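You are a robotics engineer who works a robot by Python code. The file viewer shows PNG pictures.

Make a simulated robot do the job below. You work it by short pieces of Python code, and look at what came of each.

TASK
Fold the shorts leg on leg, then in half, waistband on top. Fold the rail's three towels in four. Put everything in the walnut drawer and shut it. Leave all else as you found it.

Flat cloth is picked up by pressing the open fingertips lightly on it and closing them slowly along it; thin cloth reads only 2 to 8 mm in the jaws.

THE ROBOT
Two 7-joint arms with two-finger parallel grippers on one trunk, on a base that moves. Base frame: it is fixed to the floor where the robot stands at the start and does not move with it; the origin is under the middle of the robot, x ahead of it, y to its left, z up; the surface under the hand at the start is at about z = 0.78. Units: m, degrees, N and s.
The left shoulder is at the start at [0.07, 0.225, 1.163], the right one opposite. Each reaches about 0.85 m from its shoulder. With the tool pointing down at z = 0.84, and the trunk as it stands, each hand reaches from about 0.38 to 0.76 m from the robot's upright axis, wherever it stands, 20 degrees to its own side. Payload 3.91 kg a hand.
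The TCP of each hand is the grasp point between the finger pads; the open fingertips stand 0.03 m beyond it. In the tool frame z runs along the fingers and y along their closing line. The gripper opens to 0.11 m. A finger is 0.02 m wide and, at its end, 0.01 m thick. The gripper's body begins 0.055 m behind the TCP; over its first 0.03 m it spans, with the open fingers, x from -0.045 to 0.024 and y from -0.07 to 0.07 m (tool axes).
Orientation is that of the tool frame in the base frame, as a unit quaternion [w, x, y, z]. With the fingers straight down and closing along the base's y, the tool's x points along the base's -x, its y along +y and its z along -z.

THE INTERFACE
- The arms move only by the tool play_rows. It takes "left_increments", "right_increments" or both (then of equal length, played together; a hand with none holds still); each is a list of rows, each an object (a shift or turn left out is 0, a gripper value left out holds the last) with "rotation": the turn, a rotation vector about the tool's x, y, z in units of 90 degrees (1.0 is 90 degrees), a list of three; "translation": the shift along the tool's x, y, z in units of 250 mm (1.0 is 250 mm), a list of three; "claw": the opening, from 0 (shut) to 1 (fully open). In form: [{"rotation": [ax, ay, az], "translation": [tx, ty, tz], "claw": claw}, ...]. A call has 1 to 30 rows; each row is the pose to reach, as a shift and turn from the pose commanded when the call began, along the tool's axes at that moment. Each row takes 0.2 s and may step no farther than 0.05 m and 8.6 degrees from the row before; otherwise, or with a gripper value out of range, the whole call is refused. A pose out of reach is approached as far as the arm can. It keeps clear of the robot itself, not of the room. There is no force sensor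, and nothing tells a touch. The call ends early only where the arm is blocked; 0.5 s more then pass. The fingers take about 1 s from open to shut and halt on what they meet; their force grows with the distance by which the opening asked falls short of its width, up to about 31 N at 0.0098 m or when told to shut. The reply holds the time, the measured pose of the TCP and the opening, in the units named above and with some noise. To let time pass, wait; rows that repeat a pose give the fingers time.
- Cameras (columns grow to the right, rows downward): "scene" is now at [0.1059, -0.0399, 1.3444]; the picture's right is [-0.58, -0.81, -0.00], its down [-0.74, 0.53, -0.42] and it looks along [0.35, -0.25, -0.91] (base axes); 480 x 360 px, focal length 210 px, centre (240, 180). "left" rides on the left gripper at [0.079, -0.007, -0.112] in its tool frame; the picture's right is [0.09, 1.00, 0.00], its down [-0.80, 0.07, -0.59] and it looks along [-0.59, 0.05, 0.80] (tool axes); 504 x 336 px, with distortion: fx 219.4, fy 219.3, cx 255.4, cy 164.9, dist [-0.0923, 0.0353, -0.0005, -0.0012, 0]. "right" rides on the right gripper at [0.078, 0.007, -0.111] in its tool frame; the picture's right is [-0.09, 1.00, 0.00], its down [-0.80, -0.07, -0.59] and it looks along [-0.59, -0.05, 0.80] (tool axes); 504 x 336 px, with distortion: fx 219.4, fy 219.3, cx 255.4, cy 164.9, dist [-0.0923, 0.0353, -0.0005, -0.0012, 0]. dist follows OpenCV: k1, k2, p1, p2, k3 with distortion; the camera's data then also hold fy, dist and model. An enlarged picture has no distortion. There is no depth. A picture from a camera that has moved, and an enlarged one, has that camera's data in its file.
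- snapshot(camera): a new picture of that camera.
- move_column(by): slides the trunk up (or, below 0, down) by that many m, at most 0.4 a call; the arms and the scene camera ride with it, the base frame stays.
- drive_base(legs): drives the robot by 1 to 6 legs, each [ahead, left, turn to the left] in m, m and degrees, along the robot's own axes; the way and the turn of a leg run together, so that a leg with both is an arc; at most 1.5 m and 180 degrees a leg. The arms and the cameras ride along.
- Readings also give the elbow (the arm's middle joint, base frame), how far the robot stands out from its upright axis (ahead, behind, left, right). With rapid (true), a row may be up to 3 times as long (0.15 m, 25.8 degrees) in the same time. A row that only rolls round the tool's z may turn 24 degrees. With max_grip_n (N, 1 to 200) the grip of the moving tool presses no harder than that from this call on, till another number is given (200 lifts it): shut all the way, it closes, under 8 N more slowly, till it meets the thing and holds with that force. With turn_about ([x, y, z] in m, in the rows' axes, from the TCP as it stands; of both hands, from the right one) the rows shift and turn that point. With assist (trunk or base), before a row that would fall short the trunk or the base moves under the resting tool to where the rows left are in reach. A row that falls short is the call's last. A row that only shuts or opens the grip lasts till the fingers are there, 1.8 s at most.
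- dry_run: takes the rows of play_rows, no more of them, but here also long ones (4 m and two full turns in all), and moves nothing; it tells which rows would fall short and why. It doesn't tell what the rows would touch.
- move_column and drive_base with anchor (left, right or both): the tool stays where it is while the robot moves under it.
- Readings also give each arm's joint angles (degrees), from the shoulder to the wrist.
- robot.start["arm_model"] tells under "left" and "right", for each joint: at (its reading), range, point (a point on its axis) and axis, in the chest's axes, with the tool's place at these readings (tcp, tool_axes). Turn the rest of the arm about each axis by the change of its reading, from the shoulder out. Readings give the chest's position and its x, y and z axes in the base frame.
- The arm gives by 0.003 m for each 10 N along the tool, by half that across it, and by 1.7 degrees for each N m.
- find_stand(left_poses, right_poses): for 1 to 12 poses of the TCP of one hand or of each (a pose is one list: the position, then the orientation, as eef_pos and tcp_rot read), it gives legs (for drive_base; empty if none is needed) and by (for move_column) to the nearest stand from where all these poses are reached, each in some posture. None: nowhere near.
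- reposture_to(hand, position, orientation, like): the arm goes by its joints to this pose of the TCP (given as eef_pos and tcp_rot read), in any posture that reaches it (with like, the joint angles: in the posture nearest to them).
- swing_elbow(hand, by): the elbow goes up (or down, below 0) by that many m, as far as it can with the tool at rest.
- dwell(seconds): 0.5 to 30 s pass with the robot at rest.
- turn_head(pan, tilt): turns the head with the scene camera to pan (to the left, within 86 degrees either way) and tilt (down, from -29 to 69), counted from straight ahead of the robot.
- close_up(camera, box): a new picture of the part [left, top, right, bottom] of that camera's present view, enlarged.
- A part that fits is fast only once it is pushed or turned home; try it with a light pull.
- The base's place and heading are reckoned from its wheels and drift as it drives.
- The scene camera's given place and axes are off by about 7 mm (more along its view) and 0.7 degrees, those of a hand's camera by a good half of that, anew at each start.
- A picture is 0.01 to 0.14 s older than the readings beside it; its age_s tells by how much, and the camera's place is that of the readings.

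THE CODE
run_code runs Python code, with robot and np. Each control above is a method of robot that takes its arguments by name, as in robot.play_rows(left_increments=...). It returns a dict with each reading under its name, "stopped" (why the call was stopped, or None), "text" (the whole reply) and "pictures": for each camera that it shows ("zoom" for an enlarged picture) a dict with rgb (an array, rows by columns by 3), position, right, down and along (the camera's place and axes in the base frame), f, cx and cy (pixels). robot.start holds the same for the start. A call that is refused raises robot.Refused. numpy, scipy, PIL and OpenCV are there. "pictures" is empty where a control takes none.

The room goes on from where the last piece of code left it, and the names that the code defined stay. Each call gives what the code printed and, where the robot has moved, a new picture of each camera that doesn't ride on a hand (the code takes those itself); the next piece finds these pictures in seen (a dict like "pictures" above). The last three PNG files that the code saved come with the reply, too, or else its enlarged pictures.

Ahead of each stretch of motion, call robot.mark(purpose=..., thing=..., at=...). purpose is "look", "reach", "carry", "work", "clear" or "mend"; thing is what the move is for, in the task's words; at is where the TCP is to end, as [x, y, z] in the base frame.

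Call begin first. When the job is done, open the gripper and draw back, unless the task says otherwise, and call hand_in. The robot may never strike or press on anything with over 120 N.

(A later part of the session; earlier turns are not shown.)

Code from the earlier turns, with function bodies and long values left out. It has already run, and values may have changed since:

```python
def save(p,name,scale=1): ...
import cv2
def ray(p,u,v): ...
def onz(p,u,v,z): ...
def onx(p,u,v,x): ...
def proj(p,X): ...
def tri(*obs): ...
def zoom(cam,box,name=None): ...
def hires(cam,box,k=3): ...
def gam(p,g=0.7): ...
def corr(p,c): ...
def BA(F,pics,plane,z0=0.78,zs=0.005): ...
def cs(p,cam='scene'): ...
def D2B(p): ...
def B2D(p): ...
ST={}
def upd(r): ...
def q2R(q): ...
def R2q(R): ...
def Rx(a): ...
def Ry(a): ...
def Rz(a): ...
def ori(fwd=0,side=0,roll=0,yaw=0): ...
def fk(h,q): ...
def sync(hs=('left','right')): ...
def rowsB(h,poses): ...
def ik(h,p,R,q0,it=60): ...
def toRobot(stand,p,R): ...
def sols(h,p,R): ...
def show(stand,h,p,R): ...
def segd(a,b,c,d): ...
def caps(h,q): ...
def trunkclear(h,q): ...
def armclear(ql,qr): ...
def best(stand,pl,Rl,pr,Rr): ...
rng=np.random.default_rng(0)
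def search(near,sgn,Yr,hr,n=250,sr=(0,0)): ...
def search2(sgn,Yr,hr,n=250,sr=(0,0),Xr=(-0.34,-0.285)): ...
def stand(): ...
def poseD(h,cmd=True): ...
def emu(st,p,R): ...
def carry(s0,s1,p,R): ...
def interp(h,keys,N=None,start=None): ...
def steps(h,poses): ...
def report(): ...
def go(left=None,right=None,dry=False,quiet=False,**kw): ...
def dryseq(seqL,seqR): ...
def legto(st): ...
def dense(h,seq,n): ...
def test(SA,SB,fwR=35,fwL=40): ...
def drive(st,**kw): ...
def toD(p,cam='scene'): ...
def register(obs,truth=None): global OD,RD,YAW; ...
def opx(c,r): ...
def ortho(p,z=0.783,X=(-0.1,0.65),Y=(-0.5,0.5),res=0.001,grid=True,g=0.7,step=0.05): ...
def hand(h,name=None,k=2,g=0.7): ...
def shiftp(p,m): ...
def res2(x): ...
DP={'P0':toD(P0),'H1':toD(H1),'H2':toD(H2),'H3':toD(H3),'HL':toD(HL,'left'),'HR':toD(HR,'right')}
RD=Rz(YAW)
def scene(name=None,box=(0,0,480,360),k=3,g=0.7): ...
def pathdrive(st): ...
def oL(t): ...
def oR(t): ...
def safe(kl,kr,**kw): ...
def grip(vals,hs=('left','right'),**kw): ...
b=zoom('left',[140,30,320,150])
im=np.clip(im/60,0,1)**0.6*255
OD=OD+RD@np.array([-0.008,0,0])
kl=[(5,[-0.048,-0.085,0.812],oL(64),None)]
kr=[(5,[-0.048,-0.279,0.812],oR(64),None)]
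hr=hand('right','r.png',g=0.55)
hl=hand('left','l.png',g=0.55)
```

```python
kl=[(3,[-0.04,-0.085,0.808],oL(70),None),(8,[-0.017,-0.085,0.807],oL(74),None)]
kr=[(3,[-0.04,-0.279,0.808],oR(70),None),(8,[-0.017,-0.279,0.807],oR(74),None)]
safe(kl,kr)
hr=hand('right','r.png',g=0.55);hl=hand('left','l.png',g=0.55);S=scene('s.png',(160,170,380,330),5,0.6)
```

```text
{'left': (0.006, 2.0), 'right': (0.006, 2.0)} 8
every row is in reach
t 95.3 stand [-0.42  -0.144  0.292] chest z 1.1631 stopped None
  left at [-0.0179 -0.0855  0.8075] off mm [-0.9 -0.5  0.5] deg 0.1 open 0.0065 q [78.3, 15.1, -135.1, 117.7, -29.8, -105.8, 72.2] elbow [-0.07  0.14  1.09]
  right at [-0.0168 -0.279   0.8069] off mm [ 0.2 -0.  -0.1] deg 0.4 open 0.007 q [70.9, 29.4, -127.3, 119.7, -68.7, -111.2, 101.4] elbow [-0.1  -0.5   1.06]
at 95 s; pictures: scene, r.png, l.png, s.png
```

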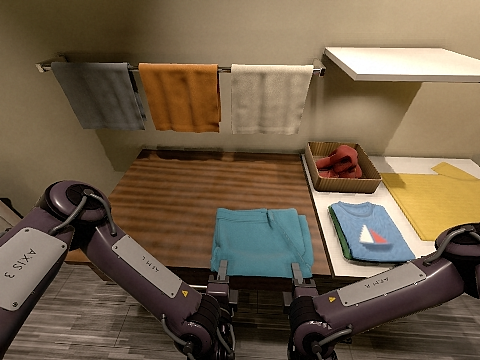

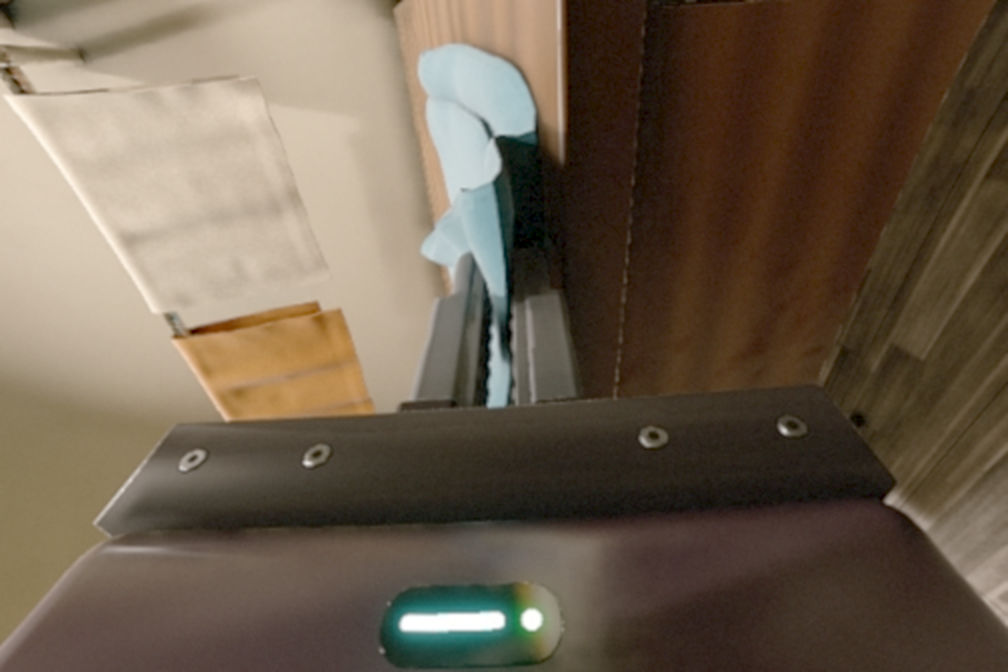

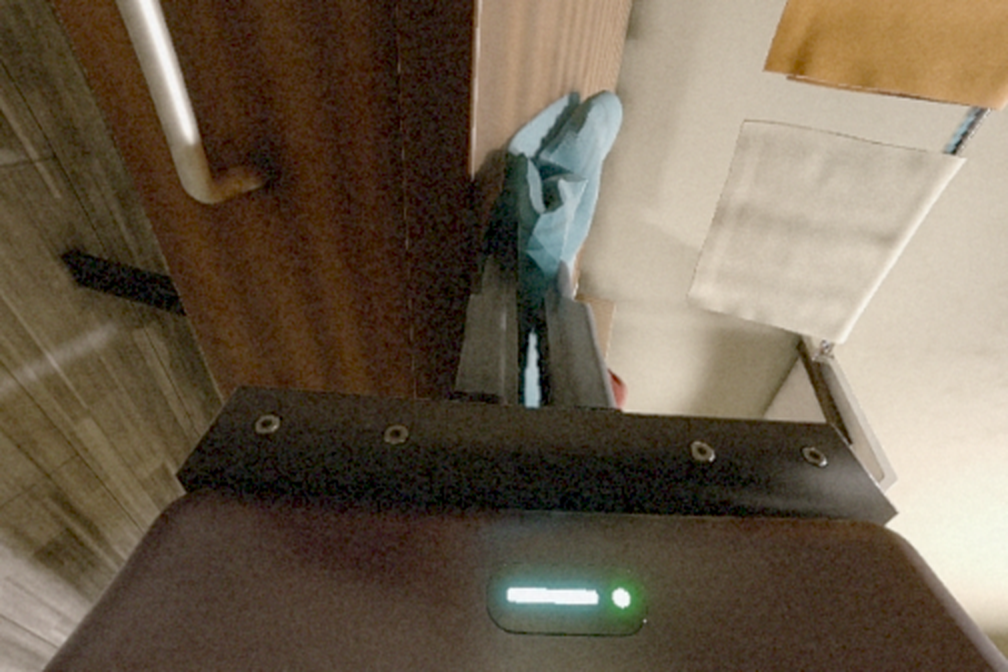

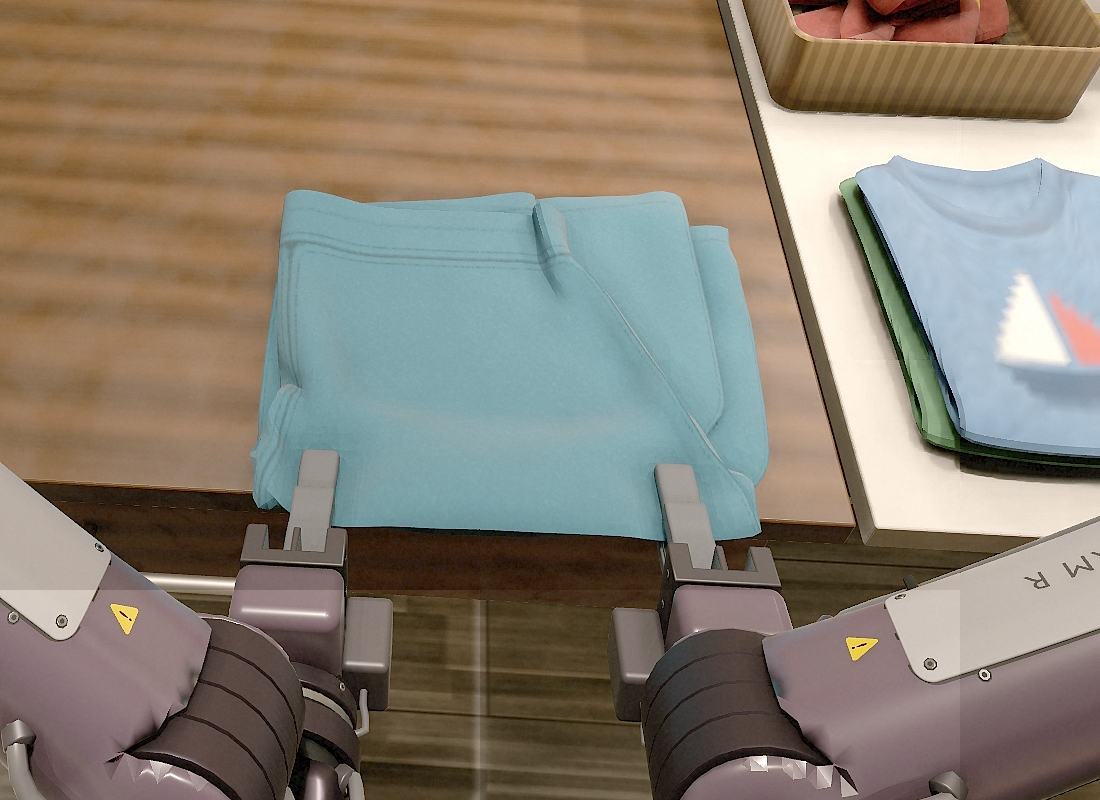

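```python
robot.mark(purpose='clear',thing='shorts',at=[float(x) for x in D2B([-0.06,-0.01,0.83])])
kl=[(2,[-0.02,-0.085,0.814],None,0.25),(5,[-0.045,-0.078,0.81],None,0.32),(11,[-0.068,-0.0,0.812],oL(66),0.4)]
kr=[(2,[-0.02,-0.279,0.814],None,0.25),(5,[-0.045,-0.286,0.81],None,0.32),(11,[-0.068,-0.365,0.812],oR(66),0.4)]
safe(kl,kr)
S=scene('s.png');save(ortho(S,0.79),'o.png');hl=hand('left','l.png',g=0.55)
```

```text
{'left': (0.018, 1.3), 'right': (0.018, 1.3)} 11
every row is in reach
t 98.6 stand [-0.42  -0.144  0.292] chest z 1.1635 stopped None
  left at [-0.0677 -0.0011  0.8117] off mm [ 0.3 -1.1 -0.3] deg 0.2 open 0.0445 q [81.5, 28.2, -140.7, 131.6, -45.1, -105.6, 88.0] elbow [-0.09  0.21  1.11]
  right at [-0.0679 -0.3655  0.812 ] off mm [ 0.1 -0.5  0. ] deg 0.1 open 0.0445 q [81.0, 38.3, -144.1, 131.8, -74.3, -110.2, 116.0] elbow [-0.11 -0.55  1.11]
at 99 s; pictures: scene, s.png, o.png, l.png
```

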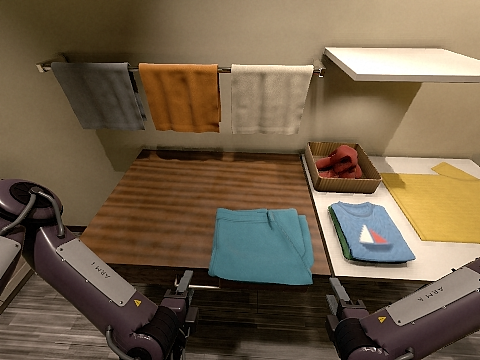

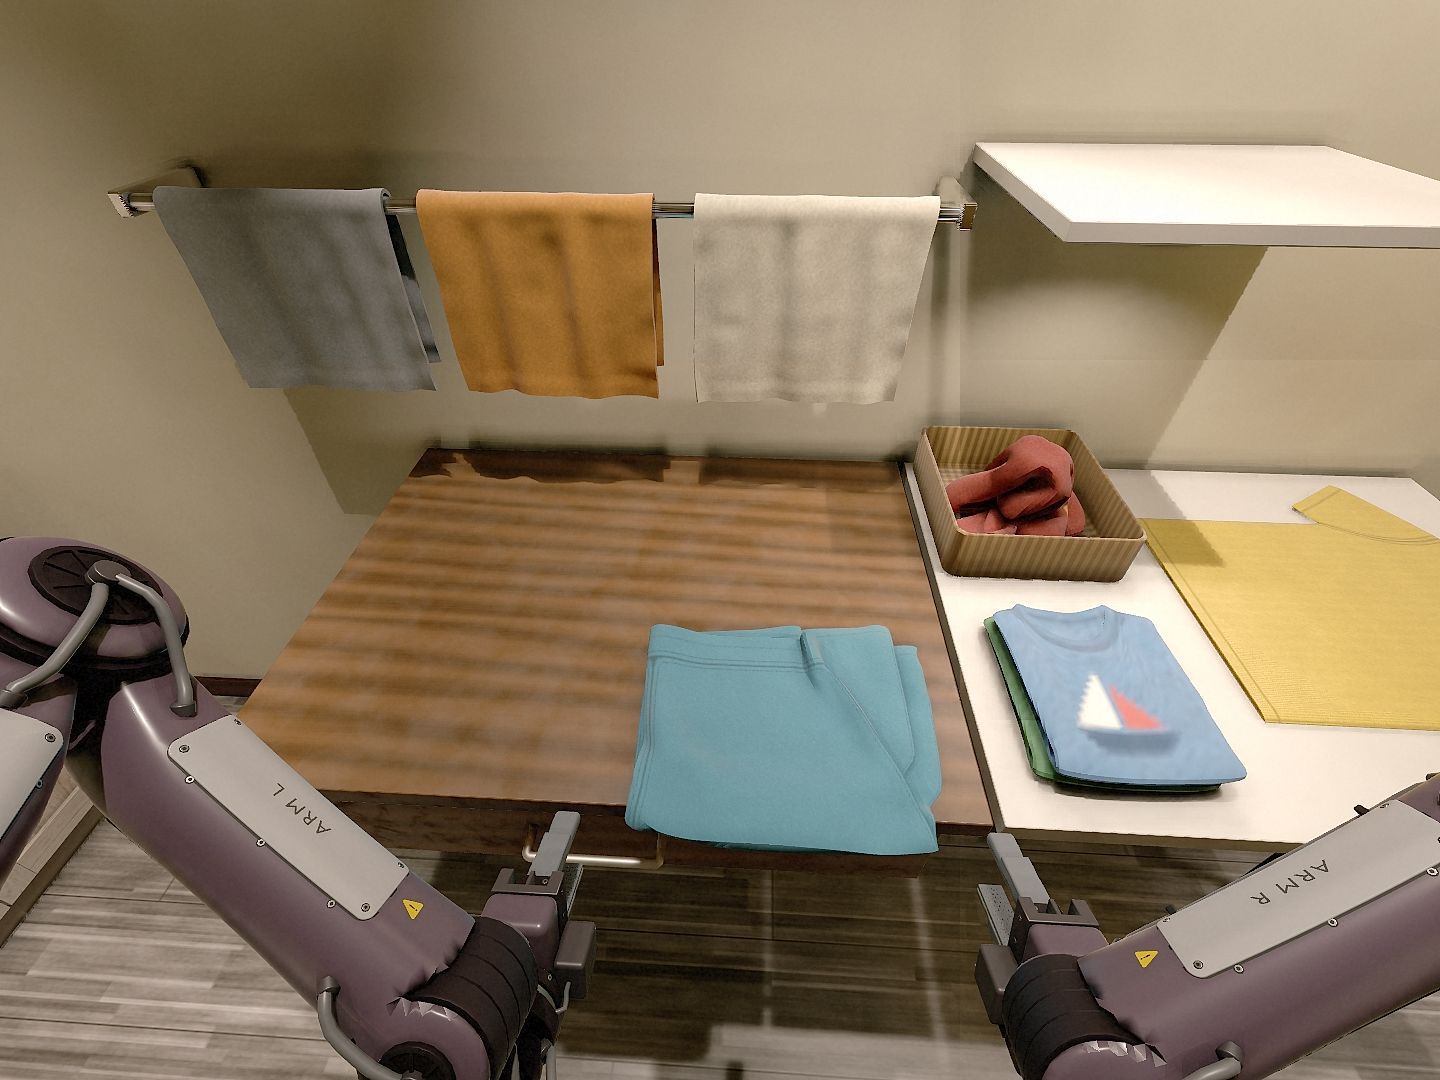

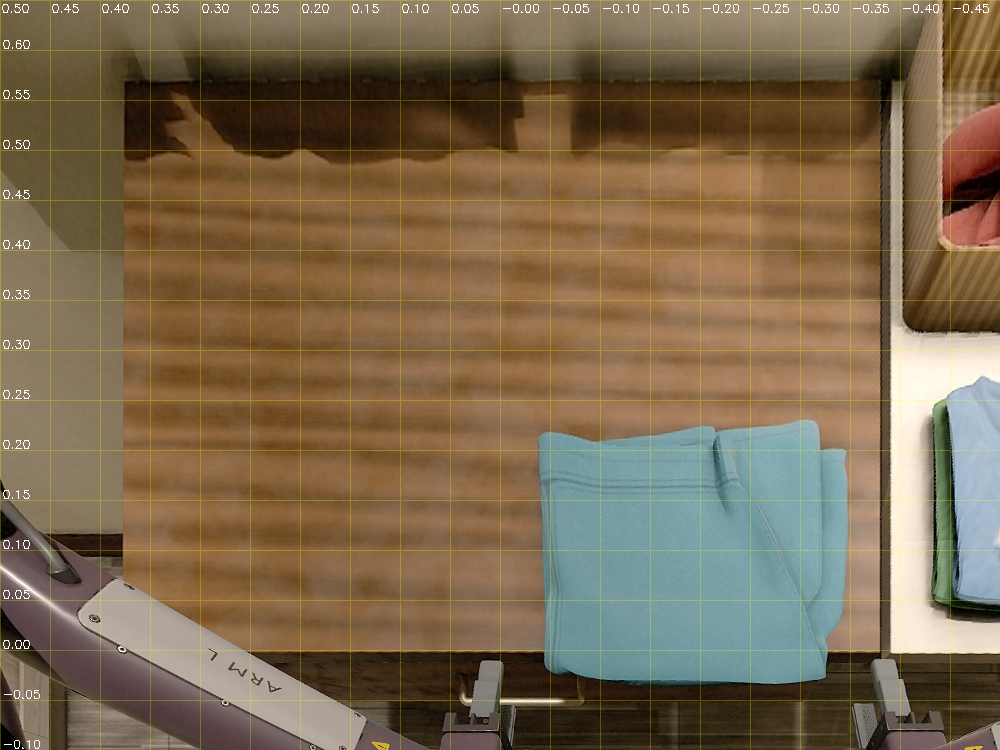

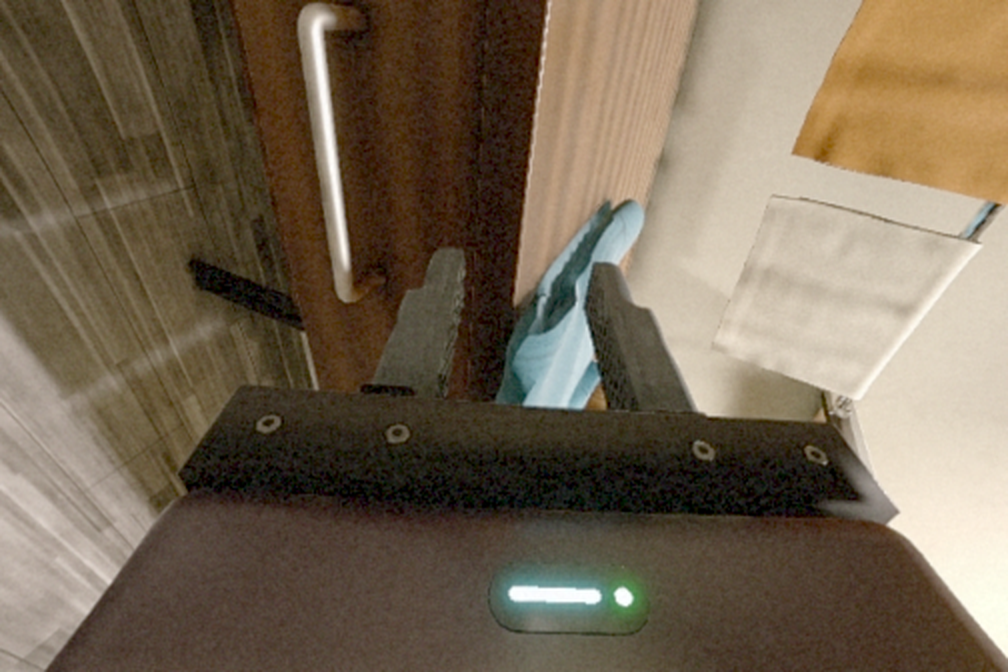

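```python
DP['H7']=S
print('rim',tri((DP['H4'],1030,447),(S,958,533)),tri((DP['H4'],918,375),(S,925,428)),'red',tri((DP['H4'],1040,358),(S,1030,436)))
print('w_bl',tri((DP['H4'],781,397),(S,698,402),(DP['H6'],693,457),(hl,771/2,196/2)))
print('w_br',tri((DP['H4'],926,358),(S,894,401),(DP['H6'],916,457),(hl,714/2,347/2)))
print('o_bl',tri((DP['H4'],550,447),(S,469,391),(DP['H6'],434,443)))
print('o_br',tri((DP['H4'],743,403),(S,658,398),(DP['H6'],648,452),(hl,792/2,154/2)))
print('g_bl',tri((DP['H4'],259,523),(S,248,387),(DP['H6'],188,439)))
print('g_br',tri((DP['H4'],511,458),(S,436,391),(DP['H6'],397,443)))
def oT(h,pitch,yaw=45,p0=0):
    """towel grip: level and turned inward by yaw, then pitched down about the table's Y"""
    s_=1 if h=='right' else -1
    return Ry(pitch)@Rz(s_*yaw)@ori(fwd=90-p0,roll=0 if h=='right' else 180)
print(oT('left',0),oT('right',90))
for X in(-0.30,-0.32):
  for p0 in (10,):
    SW=(X,-0.20,0)
    sL=[([0.0,0.0,0.9],oL(66)),emu(SW,[0.40,-0.02,0.97],oT('left',p0)),emu(SW,[0.46,-0.075,0.965],oT('left',p0)),emu(SW,[0.32,-0.06,1.04],oT('left',25)),emu(SW,[0.22,-0.045,1.2],oT('left',30)),emu(SW,[0.24,-0.045,1.5],oT('left',30)),emu(SW,[0.15,-0.07,1.29],oT('left',60))]
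    sR=[([0.0,-0.365,0.9],oR(66)),emu(SW,[0.42,-0.39,0.97],oT('right',p0)),emu(SW,[0.48,-0.33,0.96],oT('right',p0)),emu(SW,[0.32,-0.315,1.04],oT('right',25)),emu(SW,[0.22,-0.3,1.2],oT('right',30)),emu(SW,[0.24,-0.3,1.5],oT('right',30)),emu(SW,[0.15,-0.325,1.29],oT('right',60))]
    n=[2,10,2,3,3,4,4];print(X,p0,np.cumsum(n));dryseq(dense('left',sL,n),dense('right',sR,n))
```

```text
rim (array([ 0.3102, -0.3983,  0.8678]), [0.0013, 0.0013]) (array([ 0.5655, -0.4097,  0.8555]), [0.0004, 0.0004]) red (array([ 0.4107, -0.4894,  0.9404]), [0.0028, 0.0028])
w_bl (array([ 0.4661, -0.077 ,  0.9442]), [0.0012, 0.0016, 0.0009, 0.001])
w_br (array([ 0.4697, -0.3283,  0.9517]), [0.0074, 0.0033, 0.0042, 0.0052])
o_bl (array([0.4706, 0.2301, 0.9501]), [0.0005, 0.0009, 0.0011])
o_br (array([ 0.4697, -0.0233,  0.9471]), [0.0005, 0.0012, 0.0007, 0.0005])
g_bl (array([0.4664, 0.5305, 0.9484]), [0.0002, 0.001, 0.0009])
g_br (array([0.4712, 0.2757, 0.9482]), [0.0003, 0.001, 0.001])
[[ 0.     -0.7071  0.7071]
 [-0.     -0.7071 -0.7071]
 [ 1.     -0.     -0.    ]] [[-1.     -0.     -0.    ]
 [-0.      0.7071  0.7071]
 [-0.      0.7071 -0.7071]]
-0.3 10 [ 2 12 14 17 20 24 28]
left hand would fall short: row 5, 6, 7, 8, 9, 10, 11, 12, 13, 14, 15, 16, 17, 18, 19, 20, 21, 22, 23, 24, 25, 26, 27, 28 (row 5: joint 3, 5 at its end (1 is at the shoulder); short by 0.027 m and 9.0 degrees; another posture of the arm reaches the last pose; with assist the robot looks for a place from which the rows are in reach)
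right hand would fall short: row 3, 4, 5, 6, 7, 8, 9, 10, 11, 12, 13, 14, 15, 16, 17, 18, 19, 20, 21, 22, 23, 24, 25, 26, 27, 28 (row 3: joint 3, 5 at its end (1 is at the shoulder); short by 0.032 m and 10.0 degrees; another posture of the arm reaches the last pose; with assist the robot looks for a place from which the rows are in reach)
-0.32 10 [ 2 12 14 17 20 24 28]
left hand would fall short: row 5, 6, 7, 8, 9, 10, 11, 12, 13, 14, 15, 16, 17, 18, 19, 20, 21, 22, 23, 24, 25, 26, 27, 28 (row 5: joint 3, 5 at its end (1 is at the shoulder); short by 0.032 m and 10.0 degrees; another posture of the arm reaches the last pose; with assist the robot looks for a place from which the rows are in reach)
right hand would fall short: row 3, 4, 5, 6, 7, 8, 9, 10, 11, 12, 13, 14, 15, 16, 17, 18, 19, 20, 21, 22, 23, 24, 25, 26, 27, 28 (row 3: joint 3, 5 at its end (1 is at the shoulder); short by 0.034 m and 10.0 degrees; another posture of the arm reaches the last pose; with assist the robot looks for a place from which the rows are in reach)
at 99 s; pictures: scene
```

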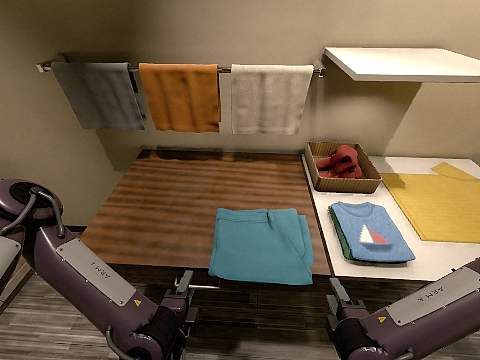

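```python
def oT(h,pitch,yaw=42,p0=20,roll=180):
    s_=1 if h=='right' else -1
    return Ry(pitch)@Rz(s_*yaw)@ori(fwd=90-p0,roll=roll)
def manifold(st,h,p,R,n=40):
    out=[]
    pp,RR=toRobot(st,p,R)
    for i in range(n):
        q0=rng.uniform([0,-10,-130,10,-70,-100,-160],[110,90,30,130,70,60,160])
        q,e=ik(h,pp,RR,q0)
        if e<2e-3: out.append(q)
    out.sort(key=lambda q:q[2]);keep=[]
    for q in out:
        if not keep or abs(q[2]-keep[-1][2])>15 or abs(q[6]-keep[-1][6])>60: keep.append(q)
    print(h,np.round(p,2))
    for q in keep: print('   ',np.round(q),'elbow',np.round(fk(h,q)[2][3],2),'trunk',round(trunkclear(h,q),2))
st=(-0.31,-0.2,0,1.163)
manifold(st,'left',[0.466,-0.077,0.96],oT('left',0))
manifold(st,'left',[0.24,-0.06,1.5],oT('left',20))
st=(-0.38,0.12,0,1.163)
manifold(st,'left',[0.03,0.25,1.28],oT('left',40))
manifold(st,'left',[0.28,0.25,1.03],oT('left',60))
manifold(st,'left',[0.06,0.25,0.81],oT('left',65))
```

```text
left [ 0.47 -0.08  0.96]
    [ 100.   23. -146.   58.   25.   10.  -58.] elbow [0.35 0.34 0.03] trunk 0.22
    [  95.   29. -129.   59.   14.   14.  -72.] elbow [0.34 0.36 0.01] trunk 0.23
    [  88.   32. -113.   60.    4.   15.  -84.] elbow [ 0.33  0.37 -0.01] trunk 0.23
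    [ 80.  34. -96.  60.  -8.  15. -97.] elbow [ 0.32  0.38 -0.04] trunk 0.23
    [  72.   33.  -76.   59.  -20.   12. -111.] elbow [ 0.32  0.37 -0.08] trunk 0.23
    [  65.   30.  -60.   57.  -29.    8. -123.] elbow [ 0.31  0.36 -0.1 ] trunk 0.22
    [  57.   24.  -37.   54.  -41.   -1. -140.] elbow [ 0.31  0.34 -0.14] trunk 0.19
    [  50.    6.    4.   49.  -53.  -26. -171.] elbow [ 0.31  0.26 -0.17] trunk 0.14
    [ 50.  -5.  26.  50. -52. -42. 170.] elbow [ 0.31  0.21 -0.18] trunk 0.12
    [ 53. -15.  45.  53. -44. -56. 149.] elbow [ 0.31  0.16 -0.16] trunk 0.12
    [ 92. -22. 113.  51.  48. -51.  26.] elbow [0.35 0.13 0.  ] trunk 0.16
left [ 0.24 -0.06  1.5 ]
    [ 168.   24. -146.   63.   -5.   68.  -20.] elbow [0.14 0.34 0.27] trunk 0.13
    [ 154.   21. -113.   43.  -72.   60.  -74.] elbow [0.2  0.32 0.26] trunk 0.12
left [0.03 0.25 1.28]
    [134.  60. -80. 112. -74.  41. -39.] elbow [0.18 0.48 0.12] trunk 0.13
    [123.  58. -65. 110. -83.  37. -41.] elbow [0.21 0.47 0.1 ] trunk 0.13
    [ 15. 146.  11. 118.   7.  55.  -5.] elbow [0.02 0.39 0.25] trunk 0.12
    [  8. 132.  28. 117. -22.  54. -18.] elbow [0.05 0.44 0.21] trunk 0.13
    [-58. 122. 115. 110. -83.  37. -41.] elbow [0.21 0.47 0.1 ] trunk 0.13
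left [0.28 0.25 1.03]
    [ 120.   24. -145.   63.   -4.   61.  -23.] elbow [0.32 0.34 0.12] trunk 0.2
    [ 114.   26. -129.   60.  -33.   59.  -45.] elbow [0.32 0.34 0.1 ] trunk 0.21
    [ 106.   24. -109.   49.  -63.   51.  -69.] elbow [0.34 0.33 0.07] trunk 0.21
    [ 99.  21. -93.  38. -80.  41. -85.] elbow [0.35 0.32 0.05] trunk 0.21
left [0.06 0.25 0.81]
    [ 109.   46. -146.  106.  -13.   23.  -45.] elbow [0.28 0.44 0.05] trunk 0.24
    [  97.   53. -128.  106.  -28.   21.  -52.] elbow [0.26 0.46 0.01] trunk 0.24
    [  79.   58. -104.  104.  -42.   17.  -60.] elbow [ 0.24  0.47 -0.04] trunk 0.24
    [ 47.  55. -61. 101. -64.   8. -71.] elbow [ 0.21  0.46 -0.12] trunk 0.23
    [ 33.  47. -40.  99. -76.  -1. -76.] elbow [ 0.2   0.44 -0.17] trunk 0.22
    [-65. 143.  21. 107.   2.  24. -37.] elbow [0.3  0.4  0.09] trunk 0.23
    [107. -19. 146.  99.  77.  -1.   1.] elbow [0.35 0.14 0.07] trunk 0.15
at 99 s; pictures: none, as the robot has not moved
```

```python
def emuz(st,p,R):
    q,M=emu(st[:3],p,R);q[2]=p[2]-(st[3]-ST['chest position'][2]);return q,M
for X,zc in[(-0.30,1.163),(-0.30,1.22),(-0.29,1.26)]:
    SW=(X,-0.20,0,zc)
    sL=[([-0.03,0.0,0.88],oL(60)),([0.14,0.04,0.96],ori(fwd=62,roll=-135)),emuz(SW,[0.40,-0.02,0.99],oT('left',0)),emuz(SW,[0.466,-0.077,0.965],oT('left',0)),emuz(SW,[0.32,-0.06,1.04],oT('left',15)),emuz(SW,[0.22,-0.045,1.2],oT('left',15)),emuz(SW,[0.22,-0.045,1.52],oT('left',0)),emuz(SW,[0.15,-0.07,1.29],oT('left',25))]
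    sR=[([-0.03,-0.365,0.88],oR(60)),([0.14,-0.34,0.96],ori(fwd=62,roll=135)),emuz(SW,[0.41,-0.39,0.99],oT('right',0)),emuz(SW,[0.475,-0.33,0.96],oT('right',0)),emuz(SW,[0.32,-0.315,1.04],oT('right',15)),emuz(SW,[0.22,-0.3,1.2],oT('right',15)),emuz(SW,[0.22,-0.3,1.52],oT('right',0)),emuz(SW,[0.15,-0.325,1.29],oT('right',25))]
    n=[2,5,5,2,3,3,5,4];print(X,zc,np.cumsum(n));dryseq(dense('left',sL,n),dense('right',sR,n))
```

```text
-0.3 1.163 [ 2  7 12 14 17 20 25 29]
right hand would fall short: row 3, 4, 5, 6, 7, 8, 9, 10, 11, 12, 13, 14, 15, 16, 17, 18, 19, 20, 21, 22, 23, 24, 25, 26, 27, 28, 29 (row 3: joint 3, 4, 5 at its end (1 is at the shoulder); short by 0.029 m and 7.0 degrees; another posture of the arm reaches the last pose; with assist the robot looks for a place from which the rows are in reach)
-0.3 1.22 [ 2  7 12 14 17 20 25 29]
right hand would fall short: row 3, 4, 5, 6, 7, 8, 9, 10, 11, 12, 13, 14, 15, 16, 17, 18, 19, 20, 21, 22, 23, 24, 25, 26, 27, 28, 29 (row 3: joint 3, 4, 5 at its end (1 is at the shoulder); short by 0.029 m and 7.0 degrees; another posture of the arm reaches the last pose; with assist the robot looks for a place from which the rows are in reach)
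-0.29 1.26 [ 2  7 12 14 17 20 25 29]
right hand would fall short: row 3, 4, 5, 6, 7, 8, 9, 10, 11, 12, 13, 14, 15, 16, 17, 18, 19, 20, 21, 22, 23, 24, 25, 26, 27, 28, 29 (row 3: joint 3, 4, 5 at its end (1 is at the shoulder); short by 0.029 m and 7.0 degrees; another posture of the arm reaches the last pose; with assist the robot looks for a place from which the rows are in reach)
at 99 s; pictures: scene
```

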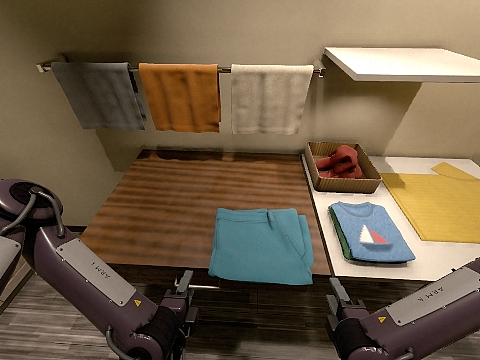

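```python
for X,zc in[(-0.30,1.163),(-0.315,1.163)]:
  for a1,a2,y2 in[(45,45,-0.31),(50,55,-0.29)]:
    SW=(X,-0.20,0,zc)
    sL=[([-0.03,0.0,0.88],oL(60)),([0.14,0.04,0.96],ori(fwd=62,roll=-135)),emuz(SW,[0.40,-0.02,0.99],oT('left',0)),emuz(SW,[0.466,-0.077,0.965],oT('left',0)),emuz(SW,[0.32,-0.06,1.04],oT('left',15)),emuz(SW,[0.22,-0.045,1.2],oT('left',15)),emuz(SW,[0.22,-0.045,1.52],oT('left',0)),emuz(SW,[0.15,-0.07,1.29],oT('left',25))]
    sR=[([-0.035,-0.355,0.865],oR(a1)),([0.14,y2,0.93],ori(fwd=a2,roll=135)),emuz(SW,[0.41,-0.39,0.99],oT('right',0)),emuz(SW,[0.475,-0.33,0.96],oT('right',0)),emuz(SW,[0.32,-0.315,1.04],oT('right',15)),emuz(SW,[0.22,-0.3,1.2],oT('right',15)),emuz(SW,[0.22,-0.3,1.52],oT('right',0)),emuz(SW,[0.15,-0.325,1.29],oT('right',25))]
    n=[2,5,5,2,3,3,5,4];print(X,zc,a1,np.cumsum(n));dryseq(dense('left',sL,n),dense('right',sR,n))
```

```text
-0.3 1.163 45 [ 2  7 12 14 17 20 25 29]
right hand would fall short: row 2, 3, 4, 5, 6, 7, 8, 9, 10, 11, 12, 13, 14, 15, 16, 17, 18, 19, 20, 21, 22, 23, 24, 25, 26, 27, 28, 29 (row 2: joint 3, 5 at its end (1 is at the shoulder); short by 0.029 m and 9.0 degrees; another posture of the arm reaches the last pose; with assist the robot looks for a place from which the rows are in reach)
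-0.3 1.163 50 [ 2  7 12 14 17 20 25 29]
right hand would fall short: row 2, 3, 4, 5, 6, 7, 8, 9, 10, 11, 12, 13, 14, 15, 16, 17, 18, 19, 20, 21, 22, 23, 24, 25, 26, 27, 28, 29 (row 2: joint 3, 5 at its end (1 is at the shoulder); short by 0.02 m and 5.0 degrees; another posture of the arm reaches the last pose; with assist the robot looks for a place from which the rows are in reach)
-0.315 1.163 45 [ 2  7 12 14 17 20 25 29]
right hand would fall short: row 2, 3, 4, 5, 6, 7, 8, 9, 10, 11, 12, 13, 14, 15, 16, 17, 18, 19, 20, 21, 22, 23, 24, 25, 26, 27, 28, 29 (row 2: joint 3, 5 at its end (1 is at the shoulder); short by 0.029 m and 9.0 degrees; another posture of the arm reaches the last pose; with assist the robot looks for a place from which the rows are in reach)
-0.315 1.163 50 [ 2  7 12 14 17 20 25 29]
right hand would fall short: row 2, 3, 4, 5, 6, 7, 8, 9, 10, 11, 12, 13, 14, 15, 16, 17, 18, 19, 20, 21, 22, 23, 24, 25 (row 2: joint 3, 5 at its end (1 is at the shoulder); short by 0.02 m and 5.0 degrees; another posture of the arm reaches the last pose; with assist the robot looks for a place from which the rows are in reach)
at 99 s; pictures: scene
```

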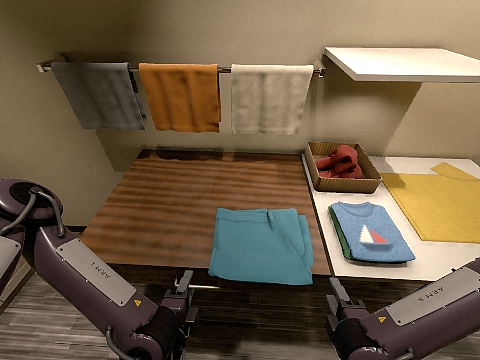

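```python
SW=(-0.305,-0.20,0,1.163)
for y1,w1,a1,w2 in[(-0.355,15,64,25),(-0.345,25,62,30),(-0.37,25,66,35)]:
    sR=[([-0.03,y1,0.855],ori(fwd=a1,roll=100,yaw=w1)),([0.14,-0.33,0.92],ori(fwd=62,roll=140,yaw=w2)),emuz(SW,[0.41,-0.39,0.99],oT('right',0)),emuz(SW,[0.475,-0.33,0.96],oT('right',0)),emuz(SW,[0.32,-0.315,1.04],oT('right',15)),emuz(SW,[0.22,-0.3,1.2],oT('right',15)),emuz(SW,[0.22,-0.3,1.52],oT('right',0)),emuz(SW,[0.15,-0.325,1.29],oT('right',25))]
    sL=[([-0.03,0.0,0.88],oL(60)),([0.14,0.04,0.96],ori(fwd=62,roll=-135)),emuz(SW,[0.40,-0.02,0.99],oT('left',0)),emuz(SW,[0.466,-0.077,0.965],oT('left',0)),emuz(SW,[0.32,-0.06,1.04],oT('left',15)),emuz(SW,[0.22,-0.045,1.2],oT('left',15)),emuz(SW,[0.22,-0.045,1.52],oT('left',0)),emuz(SW,[0.15,-0.07,1.29],oT('left',25))]
    n=[3,5,5,2,3,3,5,4];print(y1,w1,np.cumsum(n));dryseq(dense('left',sL,n),dense('right',sR,n))
```

```text
-0.355 15 [ 3  8 13 15 18 21 26 30]
right hand would fall short: row 2, 3, 4, 5, 6, 7, 8, 9, 10, 11, 12, 13, 14, 15, 16, 17, 18, 19, 20, 21, 22, 23, 24, 25, 26, 27, 28, 29, 30 (row 2: joint 3, 5 at its end (1 is at the shoulder); short by 0.018 m and 7.0 degrees; another posture of the arm reaches the last pose; with assist the robot looks for a place from which the rows are in reach)
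-0.345 25 [ 3  8 13 15 18 21 26 30]
right hand would fall short: row 1, 2, 3, 4, 5, 6, 7, 8, 9, 10, 11, 12, 13, 14, 15, 16, 17, 18, 19, 20, 21, 22, 23, 24, 25, 26, 27, 28, 29, 30 (row 1: joint 3, 5 at its end (1 is at the shoulder); short by 0.005 m and 3.0 degrees; another posture of the arm reaches the last pose; with assist the robot looks for a place from which the rows are in reach)
-0.37 25 [ 3  8 13 15 18 21 26 30]
right hand would fall short: row 1, 2, 3, 4, 5, 6, 7, 8, 9, 10, 11, 12, 13, 14, 15, 16, 17, 18, 19, 20, 21, 22, 23, 24, 25, 26, 27, 28, 29, 30 (row 1: joint 3, 5 at its end (1 is at the shoulder); short by 0.008 m and 4.0 degrees; another posture of the arm reaches the last pose; with assist the robot looks for a place from which the rows are in reach)
at 99 s; pictures: scene
```

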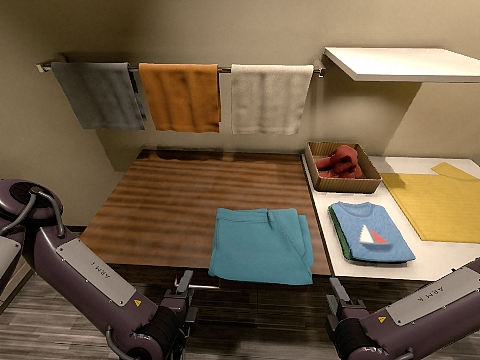

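```python
for y1,w1,a1,w2,y2 in[(-0.36,-15,62,-15,-0.31),(-0.35,-10,60,-10,-0.28),(-0.35,-20,60,-20,-0.30)]:
    sR=[([-0.035,y1,0.86],ori(fwd=a1,roll=100,yaw=w1)),([0.14,y2,0.92],ori(fwd=62,roll=140,yaw=w2)),emuz(SW,[0.41,-0.39,0.99],oT('right',0)),emuz(SW,[0.475,-0.33,0.96],oT('right',0)),emuz(SW,[0.32,-0.315,1.04],oT('right',15)),emuz(SW,[0.22,-0.3,1.2],oT('right',15)),emuz(SW,[0.22,-0.3,1.52],oT('right',0)),emuz(SW,[0.15,-0.325,1.29],oT('right',25))]
    n=[3,5,5,2,3,3,5,4];print(y1,w1,np.cumsum(n));dryseq(dense('left',sL,n),dense('right',sR,n))
```

```text
-0.36 -15 [ 3  8 13 15 18 21 26 30]
every row is in reach
-0.35 -10 [ 3  8 13 15 18 21 26 30]
every row is in reach
-0.35 -20 [ 3  8 13 15 18 21 26 30]
every row is in reach
at 99 s; pictures: scene
```

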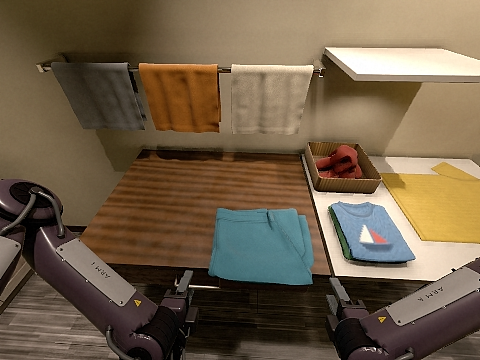

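```python
TW={'white':([0.466,-0.077,0.946],[0.477,-0.331,0.946]),'orange':([0.4706,0.230,0.950],[0.4697,-0.0233,0.947]),'grey':([0.467,0.531,0.948],[0.471,0.276,0.948])}
def pre(t,h,back=0.075):
    c=np.array(TW[t][0 if h=='left' else 1])+[0,0,0.022];return c-back*oT(h,0)[:,2]
SW=(-0.305,-0.204,0)
robot.mark(purpose='reach',thing='white towel (front hem corners)',at=[float(x) for x in D2B(pre('white','left',0))])
kl=[(5,[-0.03,0.0,0.88],oL(60),0.45),(14,[0.14,0.04,0.96],ori(fwd=62,roll=-135),None),(25,*emu(SW,pre('white','left'),oT('left',0)),0.45)]
kr=[(5,[-0.035,-0.355,0.86],ori(fwd=61,roll=100,yaw=-14),0.45),(13,[0.13,-0.30,0.925],ori(fwd=62,roll=135,yaw=-10),None),(25,*emu(SW,pre('white','right'),oT('right',0)),0.45)]
if safe(kl,kr):
    drive(SW)
    H8=hires('scene',[0,0,480,360],3);save(gam(H8),'s.png');save(ortho(toD(H8),z=0.78),'o.png')
```

```text
{'left': (0.024, 6.6), 'right': (0.027, 6.8)} 25
every row is in reach
t 104.2 stand [-0.42  -0.144  0.292] chest z 1.1618 stopped None
  left at [0.2978 0.0326 0.9929] off mm [-0.2 -1.2 -0.8] deg 0.2 open 0.0495 q [102.3, 48.3, -125.1, 82.0, 6.6, 11.6, -82.0] elbow [-0.14  0.29  1.2 ]
  right at [ 0.3101 -0.3138  0.994 ] off mm [-0.6  0.8  0.3] deg 0.1 open 0.0495 q [100.2, 46.9, -122.1, 79.3, 5.0, 12.3, -82.4] elbow [-0.13 -0.58  1.19]
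t 106.3 stand [-0.302 -0.209 -0.008] chest z 1.1618 stopped None
  left at [ 0.4161 -0.0319  0.9934] off mm [0. 0. 0.] deg 0.0 open 0.0495 q [102.3, 48.3, -125.1, 82.0, 6.6, 11.6, -81.9] elbow [-0.02  0.23  1.2 ]
  right at [ 0.4269 -0.3785  0.9938] off mm [0. 0. 0.] deg 0.0 open 0.0495 q [100.2, 46.9, -122.1, 79.3, 5.0, 12.2, -82.3] elbow [-0.02 -0.64  1.19]
at 106 s; pictures: scene, s.png, o.png
```

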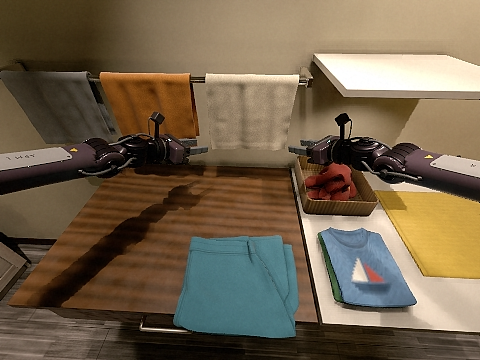

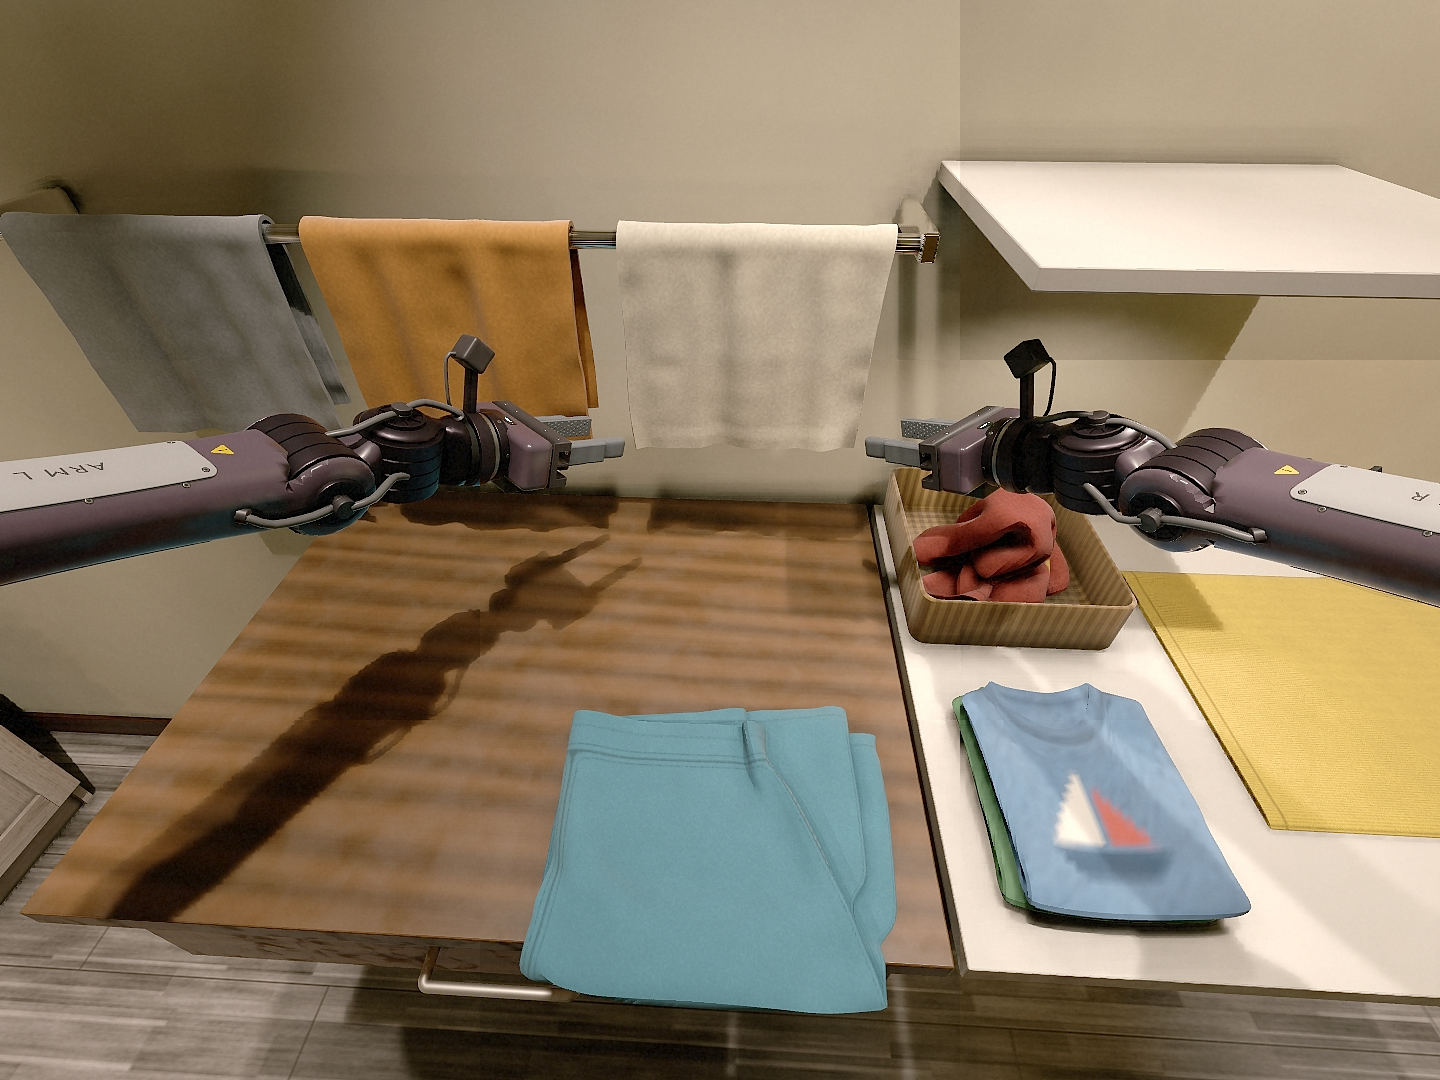

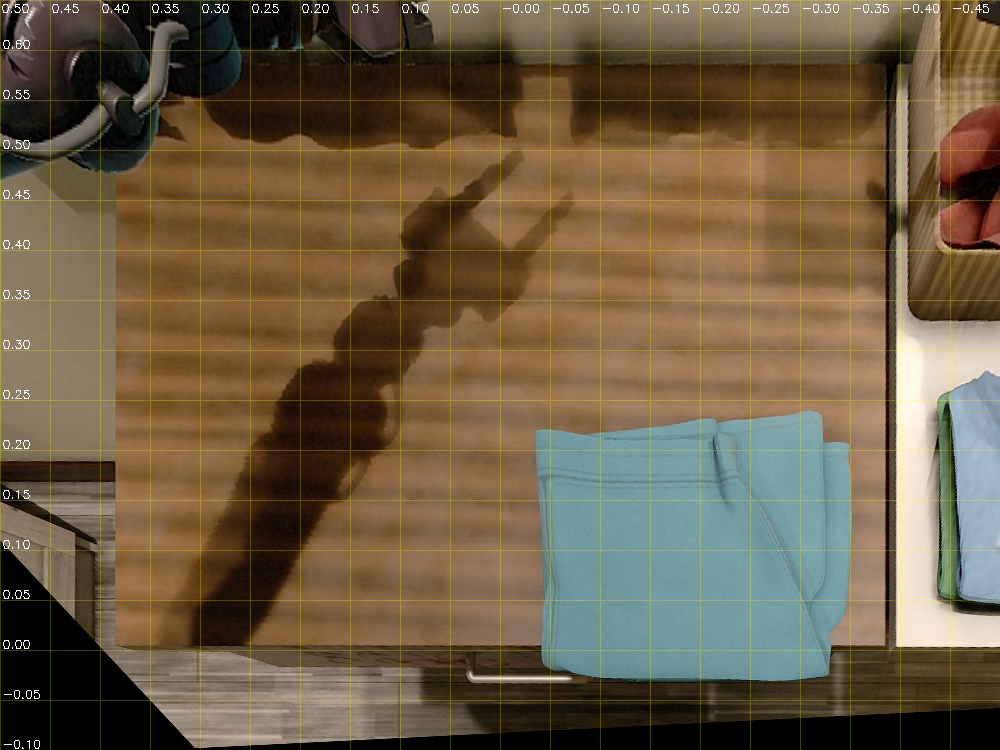

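```python
register(dict(br=opx(886,64),fr=opx(886,646),fl=opx(116,645),m=opx(500,65)),dict(m=(0.577,0.0)))
S=DP['H8']=toD(H8)
hl=hand('left','l.png');hr=hand('right','r.png')
def overlay(p,pts,name,k=2,g=0.7):
    im=cv2.resize(gam(p,g),None,fx=k,fy=k,interpolation=cv2.INTER_CUBIC)
    for uv in proj(p,pts): cv2.circle(im,(int(uv[0]*k),int(uv[1]*k)),6,(255,0,0),1)
    save(im,name)
overlay(hl,list(TW['white'])+list(TW['orange']),'l.png');overlay(hr,list(TW['white']),'r.png')
```

```text
turn 0.09 shift [ 0.0064 -0.0009] res [-2.0505 -0.0514  2.9502 -0.9479  0.7507  1.0512 -1.6503 -0.0519]
at 106 s; pictures: l.png, r.png
```

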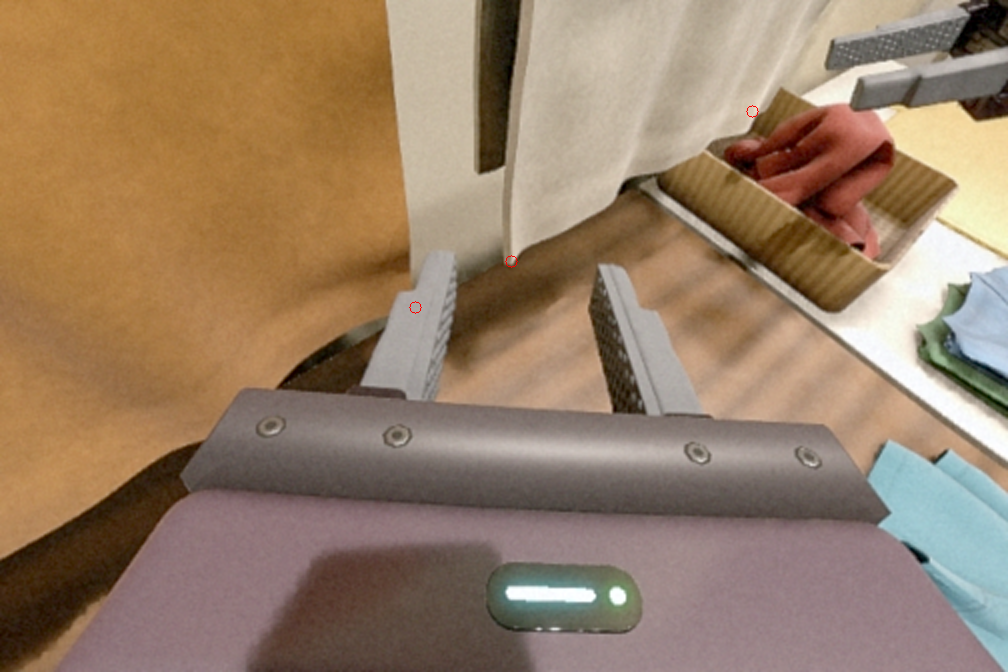

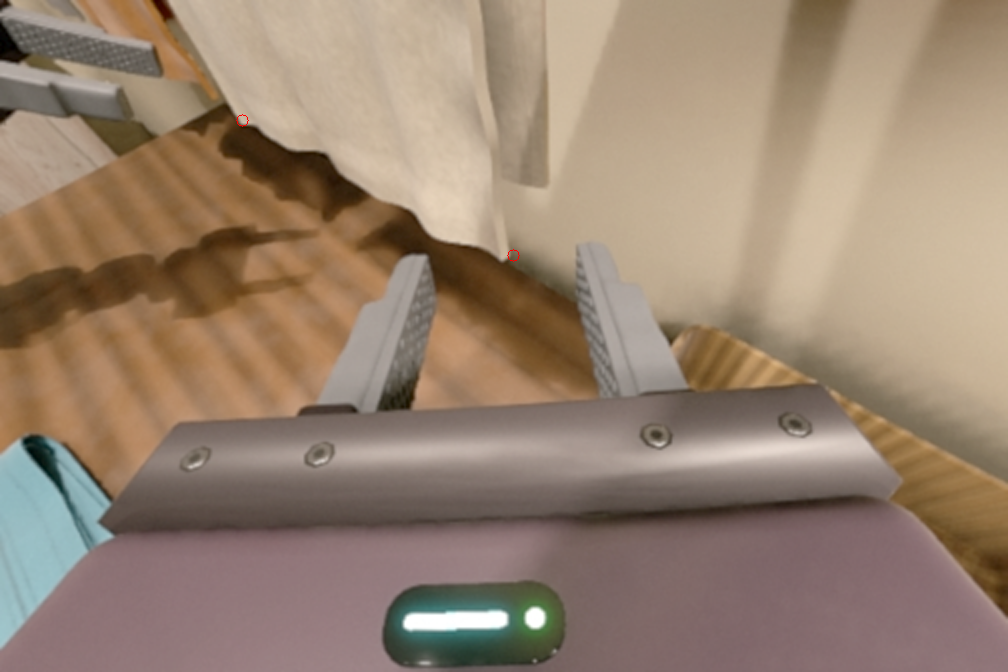

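```python
cl=tri((hl,255,131.5),(S,637,448),(hr,122.5,61));cr=tri((hr,252,130.5),(S,853,451));print(cl,cr)
print('back',tri((hl,239,86.5),(DP['H4'],773,362)))
gl=cl[0]+[0,0,0.022];gr=cr[0]+[0,0,0.022]
safe([(7,gl,oT('left',0),None)],[(7,gr,oT('right',0),None)])
hl=hand('left','l0.png');hr=hand('right','r0.png')
```

```text
(array([ 0.4668, -0.0774,  0.9439]), [0.0006, 0.0008, 0.0005]) (array([ 0.4695, -0.3314,  0.9471]), [0.001, 0.001])
back (array([ 0.4964, -0.0796,  0.9794]), [0.0012, 0.0012])
{'left': (0.014, 0.0), 'right': (0.013, 0.0)} 7
every row is in reach
t 108.7 stand [-0.309 -0.208 -0.097] chest z 1.1618 stopped None
  left at [ 0.4661 -0.0763  0.9665] off mm [-0.7  1.   0.6] deg 0.1 open 0.0495 q [93.6, 34.0, -121.0, 63.8, 8.2, 13.8, -78.9] elbow [0.02 0.17 1.17]
  right at [ 0.4687 -0.3319  0.9699] off mm [-0.8 -0.6  0.8] deg 0.3 open 0.0495 q [92.9, 33.7, -118.7, 63.4, 6.2, 13.7, -79.9] elbow [ 0.02 -0.58  1.17]
at 109 s; pictures: scene, l0.png, r0.png
```

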